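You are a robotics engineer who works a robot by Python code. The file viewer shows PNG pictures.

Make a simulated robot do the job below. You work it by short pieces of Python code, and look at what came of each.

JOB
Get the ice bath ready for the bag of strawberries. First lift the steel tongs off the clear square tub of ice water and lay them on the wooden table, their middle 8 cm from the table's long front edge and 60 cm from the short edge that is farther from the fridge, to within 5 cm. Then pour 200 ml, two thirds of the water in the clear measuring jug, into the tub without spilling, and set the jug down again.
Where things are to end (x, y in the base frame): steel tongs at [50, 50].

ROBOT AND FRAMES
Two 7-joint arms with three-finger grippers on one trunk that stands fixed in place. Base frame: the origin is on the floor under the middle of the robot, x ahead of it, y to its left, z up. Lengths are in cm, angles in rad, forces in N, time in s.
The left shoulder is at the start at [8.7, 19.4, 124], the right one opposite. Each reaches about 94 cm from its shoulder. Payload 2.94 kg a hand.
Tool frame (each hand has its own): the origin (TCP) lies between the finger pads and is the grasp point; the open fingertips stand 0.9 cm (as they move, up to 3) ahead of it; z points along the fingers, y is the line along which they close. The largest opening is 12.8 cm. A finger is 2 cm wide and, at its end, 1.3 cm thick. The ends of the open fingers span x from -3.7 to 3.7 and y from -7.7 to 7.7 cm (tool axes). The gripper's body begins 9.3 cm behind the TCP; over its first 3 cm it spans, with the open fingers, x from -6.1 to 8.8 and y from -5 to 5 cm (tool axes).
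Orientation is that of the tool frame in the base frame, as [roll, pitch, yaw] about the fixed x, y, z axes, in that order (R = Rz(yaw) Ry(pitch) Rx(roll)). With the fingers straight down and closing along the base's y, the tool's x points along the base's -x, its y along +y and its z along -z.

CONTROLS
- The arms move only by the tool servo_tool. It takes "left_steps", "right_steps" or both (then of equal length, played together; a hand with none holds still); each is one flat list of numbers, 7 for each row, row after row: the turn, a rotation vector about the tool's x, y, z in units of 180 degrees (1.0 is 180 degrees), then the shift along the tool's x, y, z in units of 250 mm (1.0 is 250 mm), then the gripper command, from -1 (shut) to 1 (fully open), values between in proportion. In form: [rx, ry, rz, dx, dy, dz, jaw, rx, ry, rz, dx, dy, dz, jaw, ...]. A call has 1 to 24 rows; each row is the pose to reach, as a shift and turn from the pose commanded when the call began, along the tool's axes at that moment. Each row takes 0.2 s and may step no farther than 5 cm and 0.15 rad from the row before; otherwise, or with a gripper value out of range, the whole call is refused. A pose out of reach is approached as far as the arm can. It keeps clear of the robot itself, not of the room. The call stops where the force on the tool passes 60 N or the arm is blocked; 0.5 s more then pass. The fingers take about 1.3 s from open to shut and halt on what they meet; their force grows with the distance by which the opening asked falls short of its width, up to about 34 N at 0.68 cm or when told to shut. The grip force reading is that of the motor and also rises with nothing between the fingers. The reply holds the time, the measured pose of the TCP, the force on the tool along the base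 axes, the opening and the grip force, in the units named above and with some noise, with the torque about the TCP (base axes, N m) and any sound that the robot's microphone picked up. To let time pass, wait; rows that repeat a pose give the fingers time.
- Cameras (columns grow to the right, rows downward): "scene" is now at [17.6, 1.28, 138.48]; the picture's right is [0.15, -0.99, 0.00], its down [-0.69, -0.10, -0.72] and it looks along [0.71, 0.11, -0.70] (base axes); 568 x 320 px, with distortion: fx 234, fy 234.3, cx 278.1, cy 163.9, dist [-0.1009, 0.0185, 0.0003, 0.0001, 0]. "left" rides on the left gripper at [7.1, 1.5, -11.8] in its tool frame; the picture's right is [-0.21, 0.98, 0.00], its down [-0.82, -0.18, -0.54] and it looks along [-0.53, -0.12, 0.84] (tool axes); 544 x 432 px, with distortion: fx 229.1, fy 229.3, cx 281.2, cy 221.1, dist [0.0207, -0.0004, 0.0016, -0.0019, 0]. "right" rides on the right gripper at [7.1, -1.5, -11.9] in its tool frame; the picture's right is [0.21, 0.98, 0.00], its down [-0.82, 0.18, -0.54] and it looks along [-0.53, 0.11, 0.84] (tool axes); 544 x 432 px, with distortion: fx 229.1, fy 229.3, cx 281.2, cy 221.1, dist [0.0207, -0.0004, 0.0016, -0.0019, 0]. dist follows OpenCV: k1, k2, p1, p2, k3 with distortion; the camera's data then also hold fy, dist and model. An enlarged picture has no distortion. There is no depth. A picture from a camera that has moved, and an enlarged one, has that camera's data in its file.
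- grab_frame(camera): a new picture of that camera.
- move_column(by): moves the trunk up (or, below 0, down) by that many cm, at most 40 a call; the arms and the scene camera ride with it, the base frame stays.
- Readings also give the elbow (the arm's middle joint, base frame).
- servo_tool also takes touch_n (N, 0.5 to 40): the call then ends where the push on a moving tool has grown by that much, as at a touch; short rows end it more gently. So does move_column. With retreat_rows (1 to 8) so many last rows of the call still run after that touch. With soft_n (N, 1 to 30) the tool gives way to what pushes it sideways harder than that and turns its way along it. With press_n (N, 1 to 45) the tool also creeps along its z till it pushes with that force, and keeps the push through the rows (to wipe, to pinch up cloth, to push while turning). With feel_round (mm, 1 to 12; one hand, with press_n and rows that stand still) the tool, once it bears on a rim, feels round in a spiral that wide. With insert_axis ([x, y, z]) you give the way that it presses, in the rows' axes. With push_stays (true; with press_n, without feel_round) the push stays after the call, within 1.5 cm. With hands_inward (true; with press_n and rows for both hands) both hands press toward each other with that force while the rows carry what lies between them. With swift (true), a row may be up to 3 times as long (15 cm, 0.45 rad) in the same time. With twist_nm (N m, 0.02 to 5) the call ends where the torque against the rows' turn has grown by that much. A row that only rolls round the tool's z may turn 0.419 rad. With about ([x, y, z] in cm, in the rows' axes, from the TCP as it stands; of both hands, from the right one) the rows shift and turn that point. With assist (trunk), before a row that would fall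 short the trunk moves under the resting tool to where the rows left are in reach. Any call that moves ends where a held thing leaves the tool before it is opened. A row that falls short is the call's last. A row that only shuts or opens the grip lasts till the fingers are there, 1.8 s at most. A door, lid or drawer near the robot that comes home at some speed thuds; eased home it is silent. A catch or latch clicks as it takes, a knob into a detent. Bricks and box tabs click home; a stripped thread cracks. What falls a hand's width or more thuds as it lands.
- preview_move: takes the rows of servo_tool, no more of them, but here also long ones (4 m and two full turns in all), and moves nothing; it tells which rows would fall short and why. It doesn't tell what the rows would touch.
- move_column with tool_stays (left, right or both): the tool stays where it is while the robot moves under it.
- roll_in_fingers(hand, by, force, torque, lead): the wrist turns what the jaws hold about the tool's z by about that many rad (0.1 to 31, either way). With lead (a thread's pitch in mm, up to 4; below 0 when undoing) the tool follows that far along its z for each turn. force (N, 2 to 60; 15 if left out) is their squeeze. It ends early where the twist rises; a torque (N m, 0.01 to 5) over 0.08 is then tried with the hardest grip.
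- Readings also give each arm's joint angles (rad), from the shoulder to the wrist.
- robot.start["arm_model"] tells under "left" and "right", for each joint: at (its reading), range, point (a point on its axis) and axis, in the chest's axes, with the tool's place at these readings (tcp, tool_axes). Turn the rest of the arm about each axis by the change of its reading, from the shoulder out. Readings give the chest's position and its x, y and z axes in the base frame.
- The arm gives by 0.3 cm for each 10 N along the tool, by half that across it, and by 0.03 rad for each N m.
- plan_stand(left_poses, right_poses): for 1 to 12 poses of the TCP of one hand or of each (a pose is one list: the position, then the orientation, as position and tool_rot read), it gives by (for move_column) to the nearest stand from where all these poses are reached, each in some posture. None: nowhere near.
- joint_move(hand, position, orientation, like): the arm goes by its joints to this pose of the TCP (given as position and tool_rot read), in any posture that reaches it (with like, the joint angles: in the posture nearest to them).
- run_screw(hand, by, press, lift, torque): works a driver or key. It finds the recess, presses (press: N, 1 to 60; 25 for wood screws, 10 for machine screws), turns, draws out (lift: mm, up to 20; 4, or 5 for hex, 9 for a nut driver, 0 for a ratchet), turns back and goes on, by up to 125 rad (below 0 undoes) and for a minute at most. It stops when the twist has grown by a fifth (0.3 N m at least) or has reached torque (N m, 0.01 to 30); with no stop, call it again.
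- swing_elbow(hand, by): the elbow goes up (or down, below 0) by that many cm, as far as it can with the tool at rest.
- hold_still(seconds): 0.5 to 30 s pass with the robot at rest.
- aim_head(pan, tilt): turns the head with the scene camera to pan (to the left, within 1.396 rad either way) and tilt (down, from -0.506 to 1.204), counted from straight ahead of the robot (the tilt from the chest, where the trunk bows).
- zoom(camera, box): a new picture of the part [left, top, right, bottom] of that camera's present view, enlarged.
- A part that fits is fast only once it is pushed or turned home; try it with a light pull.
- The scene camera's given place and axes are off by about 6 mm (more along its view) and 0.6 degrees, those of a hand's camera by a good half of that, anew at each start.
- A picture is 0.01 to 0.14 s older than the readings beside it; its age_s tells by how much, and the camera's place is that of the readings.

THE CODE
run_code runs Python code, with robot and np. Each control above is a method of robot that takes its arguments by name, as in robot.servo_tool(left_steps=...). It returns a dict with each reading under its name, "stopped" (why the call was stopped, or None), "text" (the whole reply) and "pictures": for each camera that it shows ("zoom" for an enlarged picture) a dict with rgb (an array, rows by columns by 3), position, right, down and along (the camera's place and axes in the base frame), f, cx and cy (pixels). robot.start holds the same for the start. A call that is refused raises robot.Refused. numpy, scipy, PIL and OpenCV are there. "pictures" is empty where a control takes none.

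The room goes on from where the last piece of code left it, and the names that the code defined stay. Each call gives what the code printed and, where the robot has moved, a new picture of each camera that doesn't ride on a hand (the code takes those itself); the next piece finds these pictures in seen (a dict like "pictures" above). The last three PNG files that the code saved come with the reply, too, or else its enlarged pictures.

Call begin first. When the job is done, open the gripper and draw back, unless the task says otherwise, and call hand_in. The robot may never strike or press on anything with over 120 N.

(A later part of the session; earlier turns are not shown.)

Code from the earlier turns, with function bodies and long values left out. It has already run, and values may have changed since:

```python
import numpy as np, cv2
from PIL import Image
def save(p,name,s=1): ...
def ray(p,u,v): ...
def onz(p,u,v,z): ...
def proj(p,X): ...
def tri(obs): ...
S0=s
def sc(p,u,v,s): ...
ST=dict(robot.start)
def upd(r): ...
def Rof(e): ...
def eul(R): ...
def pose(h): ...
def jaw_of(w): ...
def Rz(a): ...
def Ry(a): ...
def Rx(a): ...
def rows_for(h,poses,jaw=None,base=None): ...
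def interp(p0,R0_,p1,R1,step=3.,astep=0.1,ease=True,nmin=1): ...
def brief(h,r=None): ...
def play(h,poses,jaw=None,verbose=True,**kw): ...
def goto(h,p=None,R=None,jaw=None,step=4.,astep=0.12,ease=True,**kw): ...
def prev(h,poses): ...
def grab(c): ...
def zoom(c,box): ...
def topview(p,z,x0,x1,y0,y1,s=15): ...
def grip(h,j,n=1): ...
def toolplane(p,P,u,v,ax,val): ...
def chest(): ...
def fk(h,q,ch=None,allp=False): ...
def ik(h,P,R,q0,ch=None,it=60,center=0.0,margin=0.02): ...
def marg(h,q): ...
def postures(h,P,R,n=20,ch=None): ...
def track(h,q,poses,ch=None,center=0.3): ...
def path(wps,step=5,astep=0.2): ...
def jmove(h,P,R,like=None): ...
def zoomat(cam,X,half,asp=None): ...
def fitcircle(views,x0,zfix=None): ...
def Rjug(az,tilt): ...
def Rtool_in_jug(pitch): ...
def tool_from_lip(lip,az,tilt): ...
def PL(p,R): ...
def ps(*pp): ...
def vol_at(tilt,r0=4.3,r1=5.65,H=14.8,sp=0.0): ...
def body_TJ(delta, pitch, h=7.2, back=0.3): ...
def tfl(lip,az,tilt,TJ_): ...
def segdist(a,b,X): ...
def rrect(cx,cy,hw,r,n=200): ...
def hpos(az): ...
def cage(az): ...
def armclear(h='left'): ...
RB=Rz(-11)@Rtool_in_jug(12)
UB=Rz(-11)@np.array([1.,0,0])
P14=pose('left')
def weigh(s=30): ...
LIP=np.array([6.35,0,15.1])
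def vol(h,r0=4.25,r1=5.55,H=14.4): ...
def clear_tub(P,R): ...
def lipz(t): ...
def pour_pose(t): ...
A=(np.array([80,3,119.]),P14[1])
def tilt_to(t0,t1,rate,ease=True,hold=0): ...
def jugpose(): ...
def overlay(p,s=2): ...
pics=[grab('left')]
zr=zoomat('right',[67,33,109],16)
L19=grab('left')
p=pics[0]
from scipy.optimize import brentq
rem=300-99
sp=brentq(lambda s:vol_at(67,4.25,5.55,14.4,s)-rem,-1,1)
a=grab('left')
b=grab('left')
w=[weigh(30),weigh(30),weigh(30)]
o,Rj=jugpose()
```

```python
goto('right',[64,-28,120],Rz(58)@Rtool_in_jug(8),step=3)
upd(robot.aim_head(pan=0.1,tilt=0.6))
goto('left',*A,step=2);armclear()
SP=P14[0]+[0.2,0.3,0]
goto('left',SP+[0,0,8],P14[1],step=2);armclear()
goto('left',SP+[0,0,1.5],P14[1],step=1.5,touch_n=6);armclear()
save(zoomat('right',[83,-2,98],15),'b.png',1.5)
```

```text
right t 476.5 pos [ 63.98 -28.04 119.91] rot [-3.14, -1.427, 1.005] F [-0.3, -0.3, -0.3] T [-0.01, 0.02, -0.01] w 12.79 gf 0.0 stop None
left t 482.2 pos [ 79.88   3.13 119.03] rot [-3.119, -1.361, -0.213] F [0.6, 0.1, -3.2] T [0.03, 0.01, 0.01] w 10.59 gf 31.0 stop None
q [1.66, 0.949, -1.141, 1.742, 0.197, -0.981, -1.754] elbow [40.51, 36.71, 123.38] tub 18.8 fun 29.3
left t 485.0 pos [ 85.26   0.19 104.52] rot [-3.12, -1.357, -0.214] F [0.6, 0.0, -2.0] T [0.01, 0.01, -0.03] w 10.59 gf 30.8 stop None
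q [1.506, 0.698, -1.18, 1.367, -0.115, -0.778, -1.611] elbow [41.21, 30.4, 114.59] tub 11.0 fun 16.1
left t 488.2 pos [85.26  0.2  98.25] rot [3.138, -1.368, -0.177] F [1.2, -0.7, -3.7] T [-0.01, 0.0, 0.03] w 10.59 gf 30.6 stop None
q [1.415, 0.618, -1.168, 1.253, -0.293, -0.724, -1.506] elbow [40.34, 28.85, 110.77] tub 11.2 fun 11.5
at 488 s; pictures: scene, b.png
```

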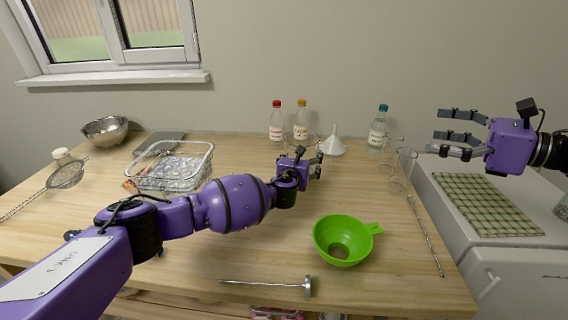

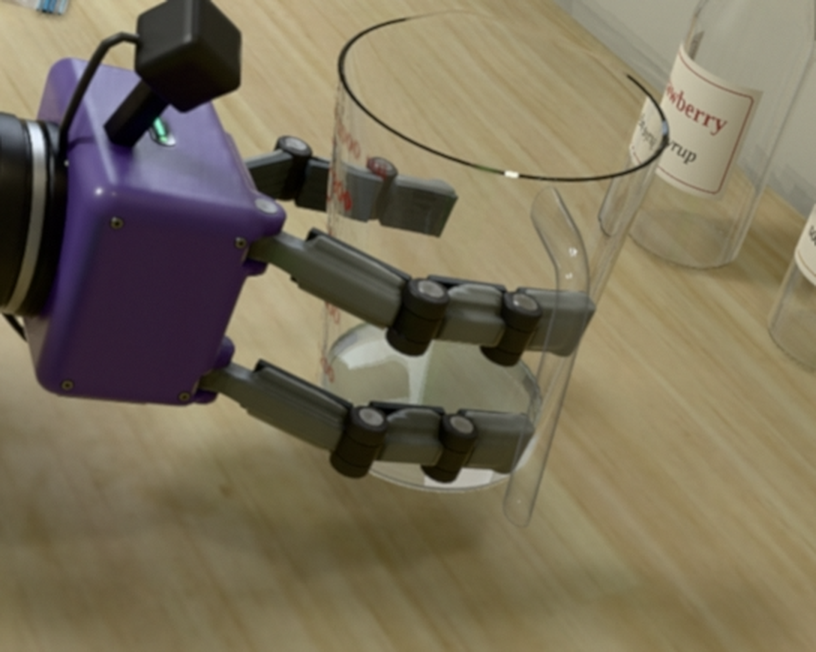

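```python
r=goto('left',SP+[0,0,-0.5],P14[1],step=0.12,ease=False,touch_n=4,verbose=False) if False else play('left',interp(*pose('left'),SP+[0,0,-0.5],P14[1],step=0.12,ease=False),touch_n=4)
upd(robot.hold_still(seconds=2));print(ST['left_mean force'],ST['left_position'])
save(zoomat('right',[83,-2,98],15),'b.png',1.5)
```

```text
!! time_s: 492.1
left_position: [85.2, 0.22, 96.81]
left_tool_rot: [-3.109, -1.368, -0.227]
left_ft_force: [0.7, -0.6, 0.1]
left_torque: [0.12, -0.01, -0.03]
left_grip_width: 10.59
left_gripper_force: 31.2
left_joint angles: [1.396, 0.602, -1.168, 1.22, -0.335, -0.695, -1.484]
left_elbow: [39.66, 28.58, 110.12]
right_position: [63.93, -27.97, 120.02]
right_tool_rot: [-3.138, -1.427, 1.003]
right_ft_force: [-0.2, -1.3, 0.1]
right_torque: [0.03, -0.01, 0.0]
right_grip_width: 12.79
right_gripper_force: 0.1
right_joint angles: [1.213, 1.724, -1.009, 1.663, 0.216, 0.721, -1.778]
right_elbow: [19.22, -53.71, 131.04]
left joints allow a turn about the tool's z of: [2.618, -6.283]
trunk travel left (down, up): [-46.3, 8.4]
chest position: [3.75, 0.01, 125.76]
chest axes: [[0.9227, 0.0, -0.3856], [0.0, 1.0, 0.0001], [0.3856, -0.0001, 0.9227]]
head pan, tilt: [0.101, 0.6]
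stopped in row 17 (left hand): the force on the tool changed by as much as was asked; the commanded pose now lies on the row's line, as far along as the tool got
left t 492.1 pos [85.2   0.22 96.81] rot [-3.109, -1.368, -0.227] F [0.7, -0.6, 0.1] T [0.12, -0.01, -0.03] w 10.59 gf 31.2 stop stopped in row 17 (left hand): the force on the tool changed by as much as was asked; the commanded pose now lies on the row's line, as far along as the tool got
[0.51, -0.2, 0.21] [85.22, 0.22, 96.81]
at 494 s; pictures: scene, b.png
```

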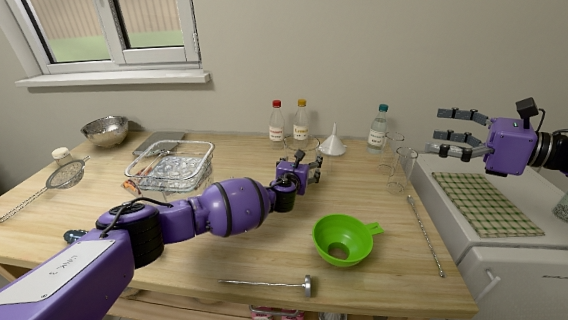

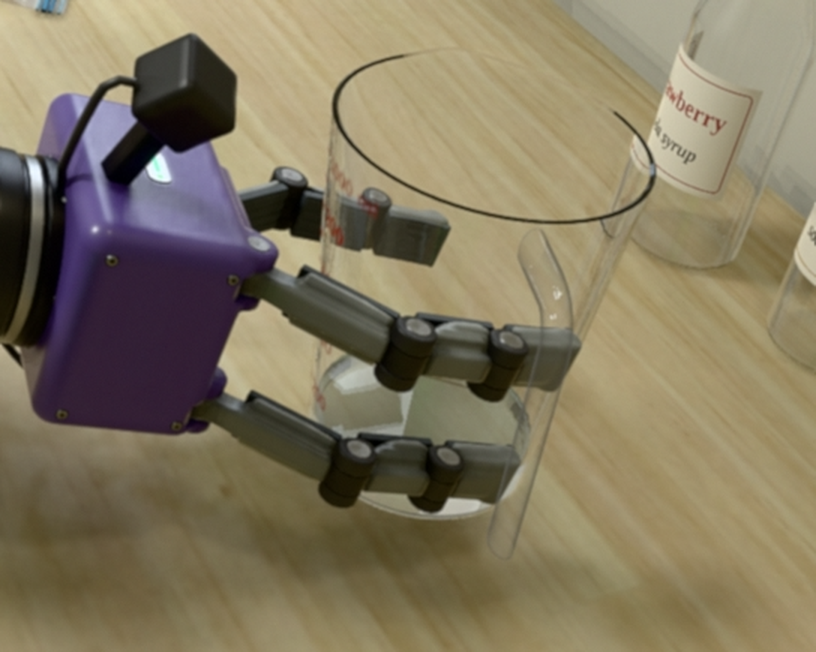

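```python
grip('left',jaw_of(11.0),2);grip('left',jaw_of(12.4),2)
P=pose('left')
goto('left',P[0]-UB*4,P[1],step=1,touch_n=4)
goto('left',P[0]-UB*8.5+[0,0,1.5],P[1],step=1.5,jaw=1,touch_n=6);armclear()
ZE=zoomat('left',[82,0.5,93.5],7);save(ZE,'a.png',2)
goto('left',[73,2.5,110],RB,step=3);armclear()
ZE2=zoomat('left',[85,-2,99],14);save(ZE2,'b.png',2)
```

```text
left t 494.9 pos [85.21  0.22 96.81] rot [-3.104, -1.362, -0.23] F [-0.8, 0.0, -0.5] T [0.0, 0.02, 0.02] w 11.0 gf 0.1 stop None
left t 495.9 pos [85.22  0.23 96.81] rot [-3.105, -1.362, -0.23] F [0.1, 0.0, -0.2] T [-0.02, 0.04, 0.01] w 12.38 gf 0.0 stop None
left t 498.1 pos [81.38  1.02 96.85] rot [-3.105, -1.362, -0.23] F [0.2, 0.3, 0.1] T [0.01, 0.01, -0.02] w 12.38 gf 0.0 stop None
left t 500.5 pos [76.86  1.92 98.36] rot [-3.106, -1.361, -0.229] F [0.4, -0.3, 0.5] T [0.01, 0.0, 0.04] w 12.79 gf 0.0 stop None
q [1.3, 0.77, -1.164, 1.63, -0.304, -0.916, -1.541] elbow [37.11, 34.79, 109.54] tub 13.3 fun 11.7
left t 502.4 pos [ 73.06   2.55 109.92] rot [3.136, -1.362, -0.189] F [0.1, 0.1, -0.4] T [0.01, -0.02, 0.01] w 12.79 gf 0.2 stop None
q [1.407, 0.922, -1.098, 1.937, -0.058, -1.101, -1.677] elbow [37.74, 38.42, 115.81] tub 16.0 fun 21.0
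at 502 s; pictures: scene, a.png, b.png
```

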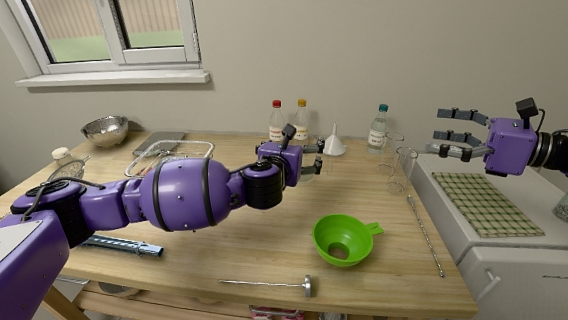

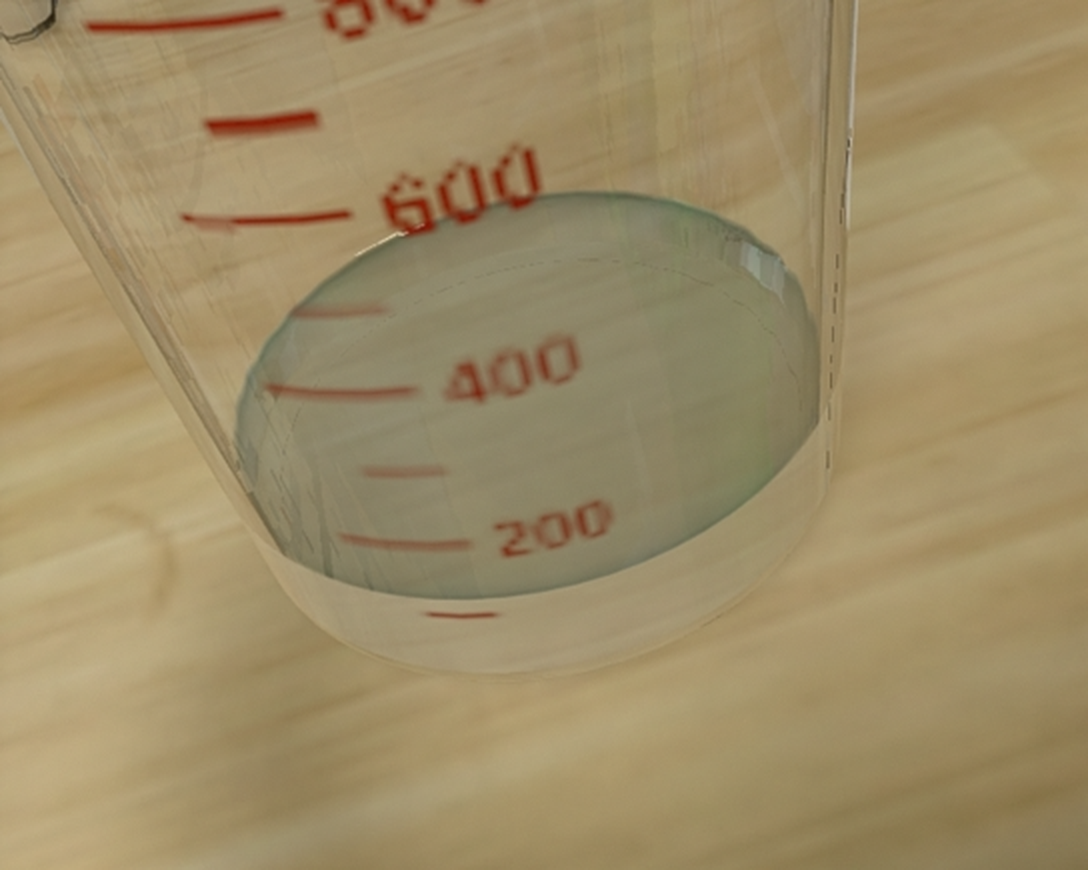

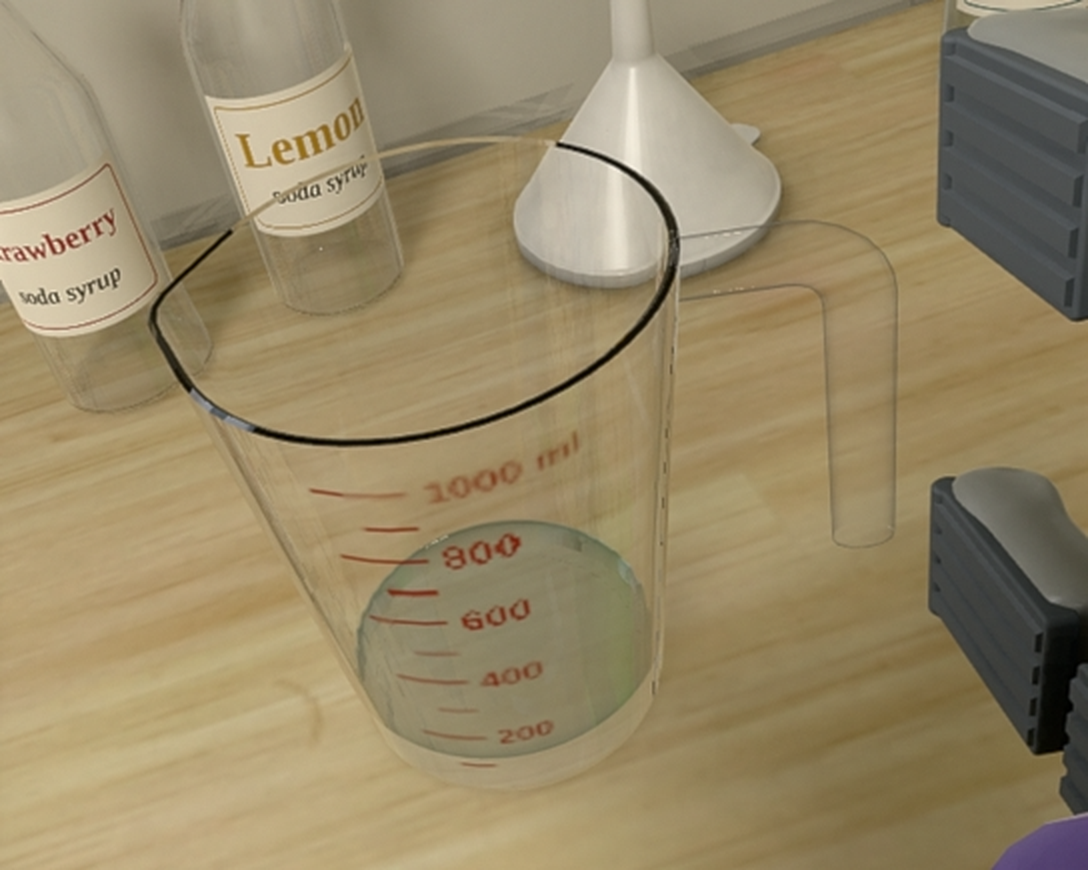

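```python
goto('left',[66,8,128],Rz(-10)@Rtool_in_jug(25),step=3)
goto('left',[58,36,134],Rz(0)@Rtool_in_jug(35),step=3)
LF=zoomat('left',[66,35,95],30);save(LF,'a.png',2)
goto('left',[55,50,142],Rz(10)@Rtool_in_jug(35),step=3)
upd(robot.aim_head(pan=0.148,tilt=0.771))
SF=grab('scene')
Image.fromarray(np.vstack([S0['rgb'],SF['rgb']])).resize((1136,1280),Image.LANCZOS).save('b.png')
save(zoom('scene',[60,70,300,230]),'c.png',2)
```

```text
left t 504.9 pos [ 65.89   8.1  127.7 ] rot [3.13, -1.134, -0.164] F [0.4, 0.3, 0.1] T [-0.03, -0.01, 0.01] w 12.79 gf 0.0 stop None
left t 508.2 pos [ 57.97  36.02 134.39] rot [-3.141, -0.961, 0.001] F [-0.1, -0.7, -0.2] T [0.01, 0.01, -0.04] w 12.79 gf 0.0 stop None
left t 510.4 pos [ 54.75  49.91 141.8 ] rot [3.141, -0.958, 0.173] F [-0.3, 0.1, -0.6] T [0.02, -0.01, -0.01] w 12.79 gf 0.1 stop None
at 512 s; pictures: scene, a.png, b.png, c.png
```

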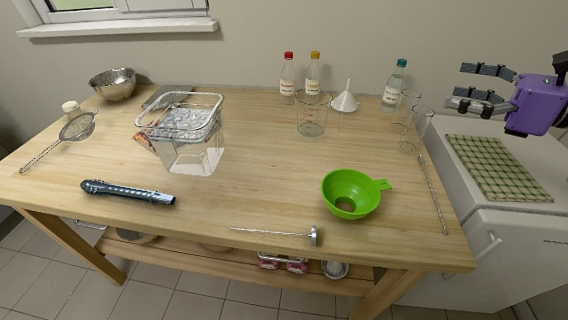

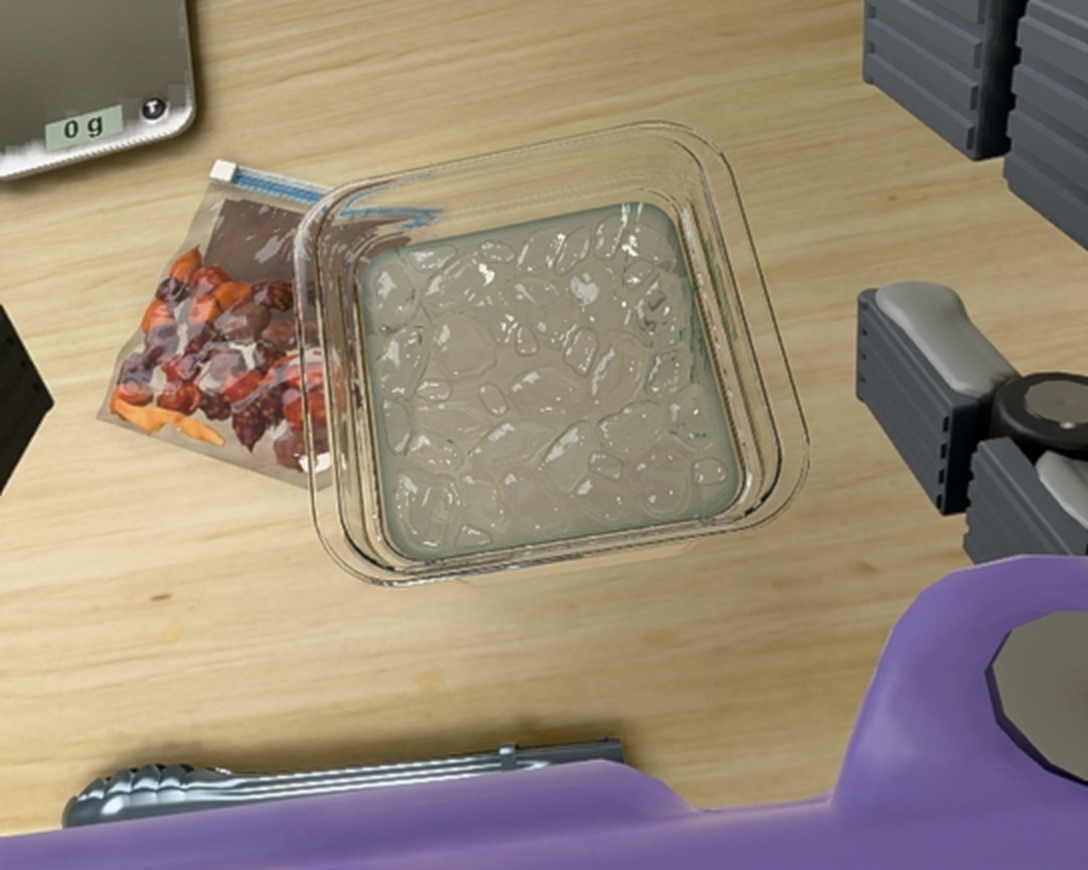

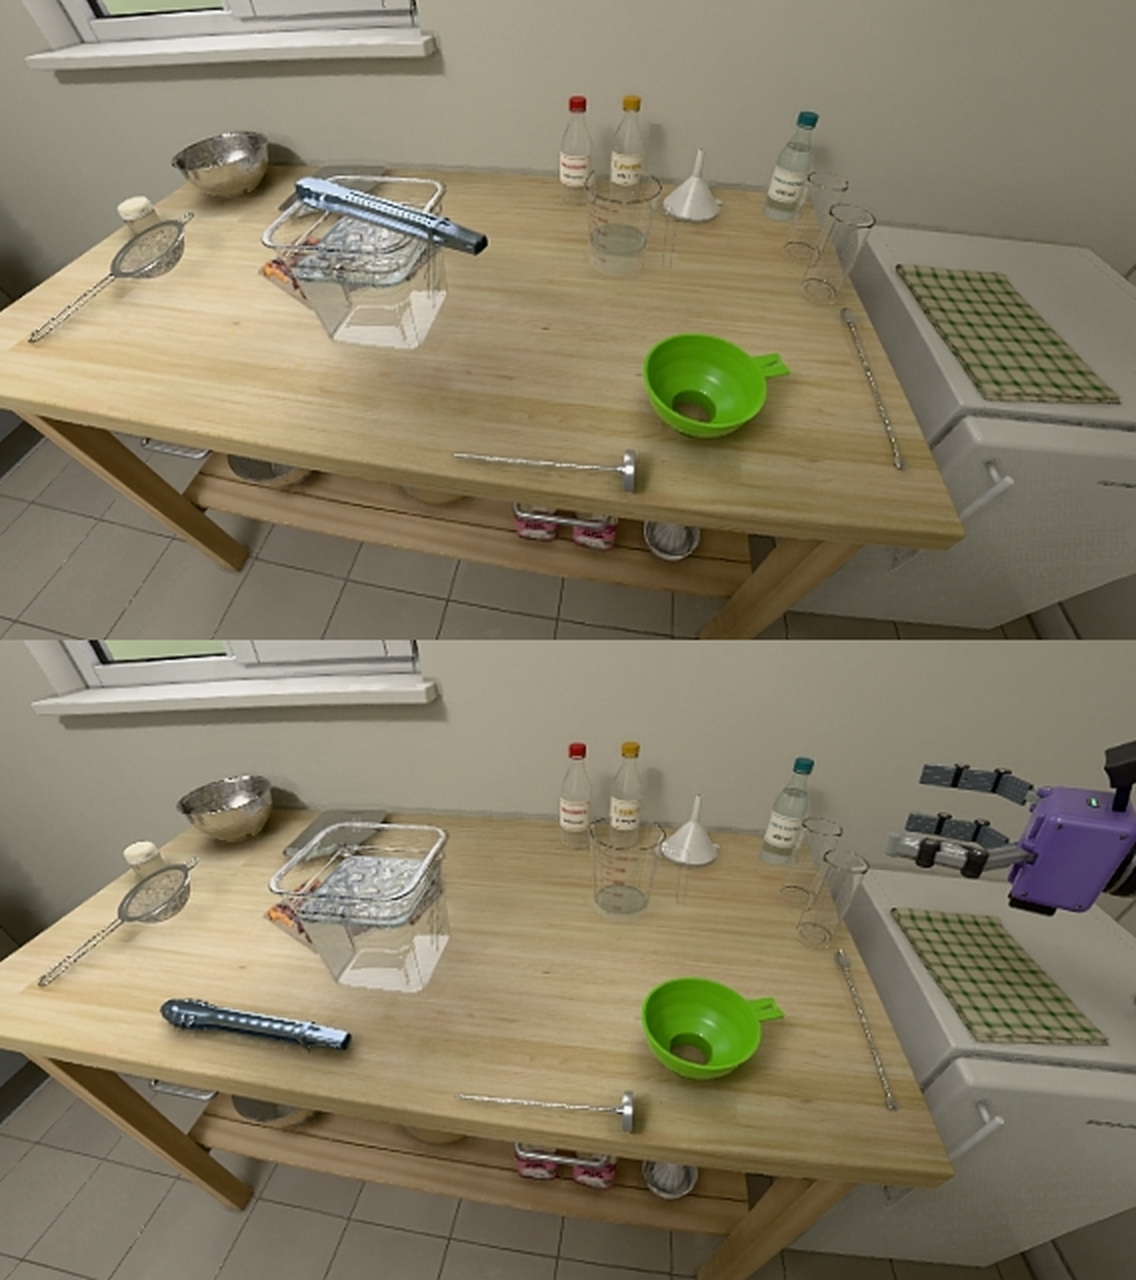

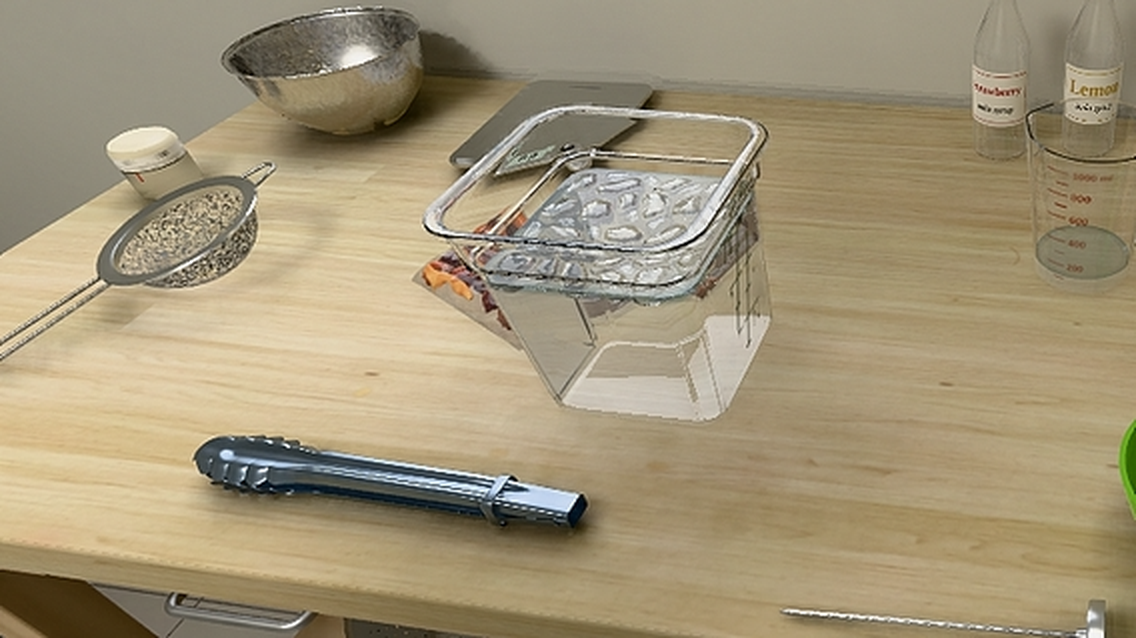

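Request:
hand_in()

```text
Handed in.
```

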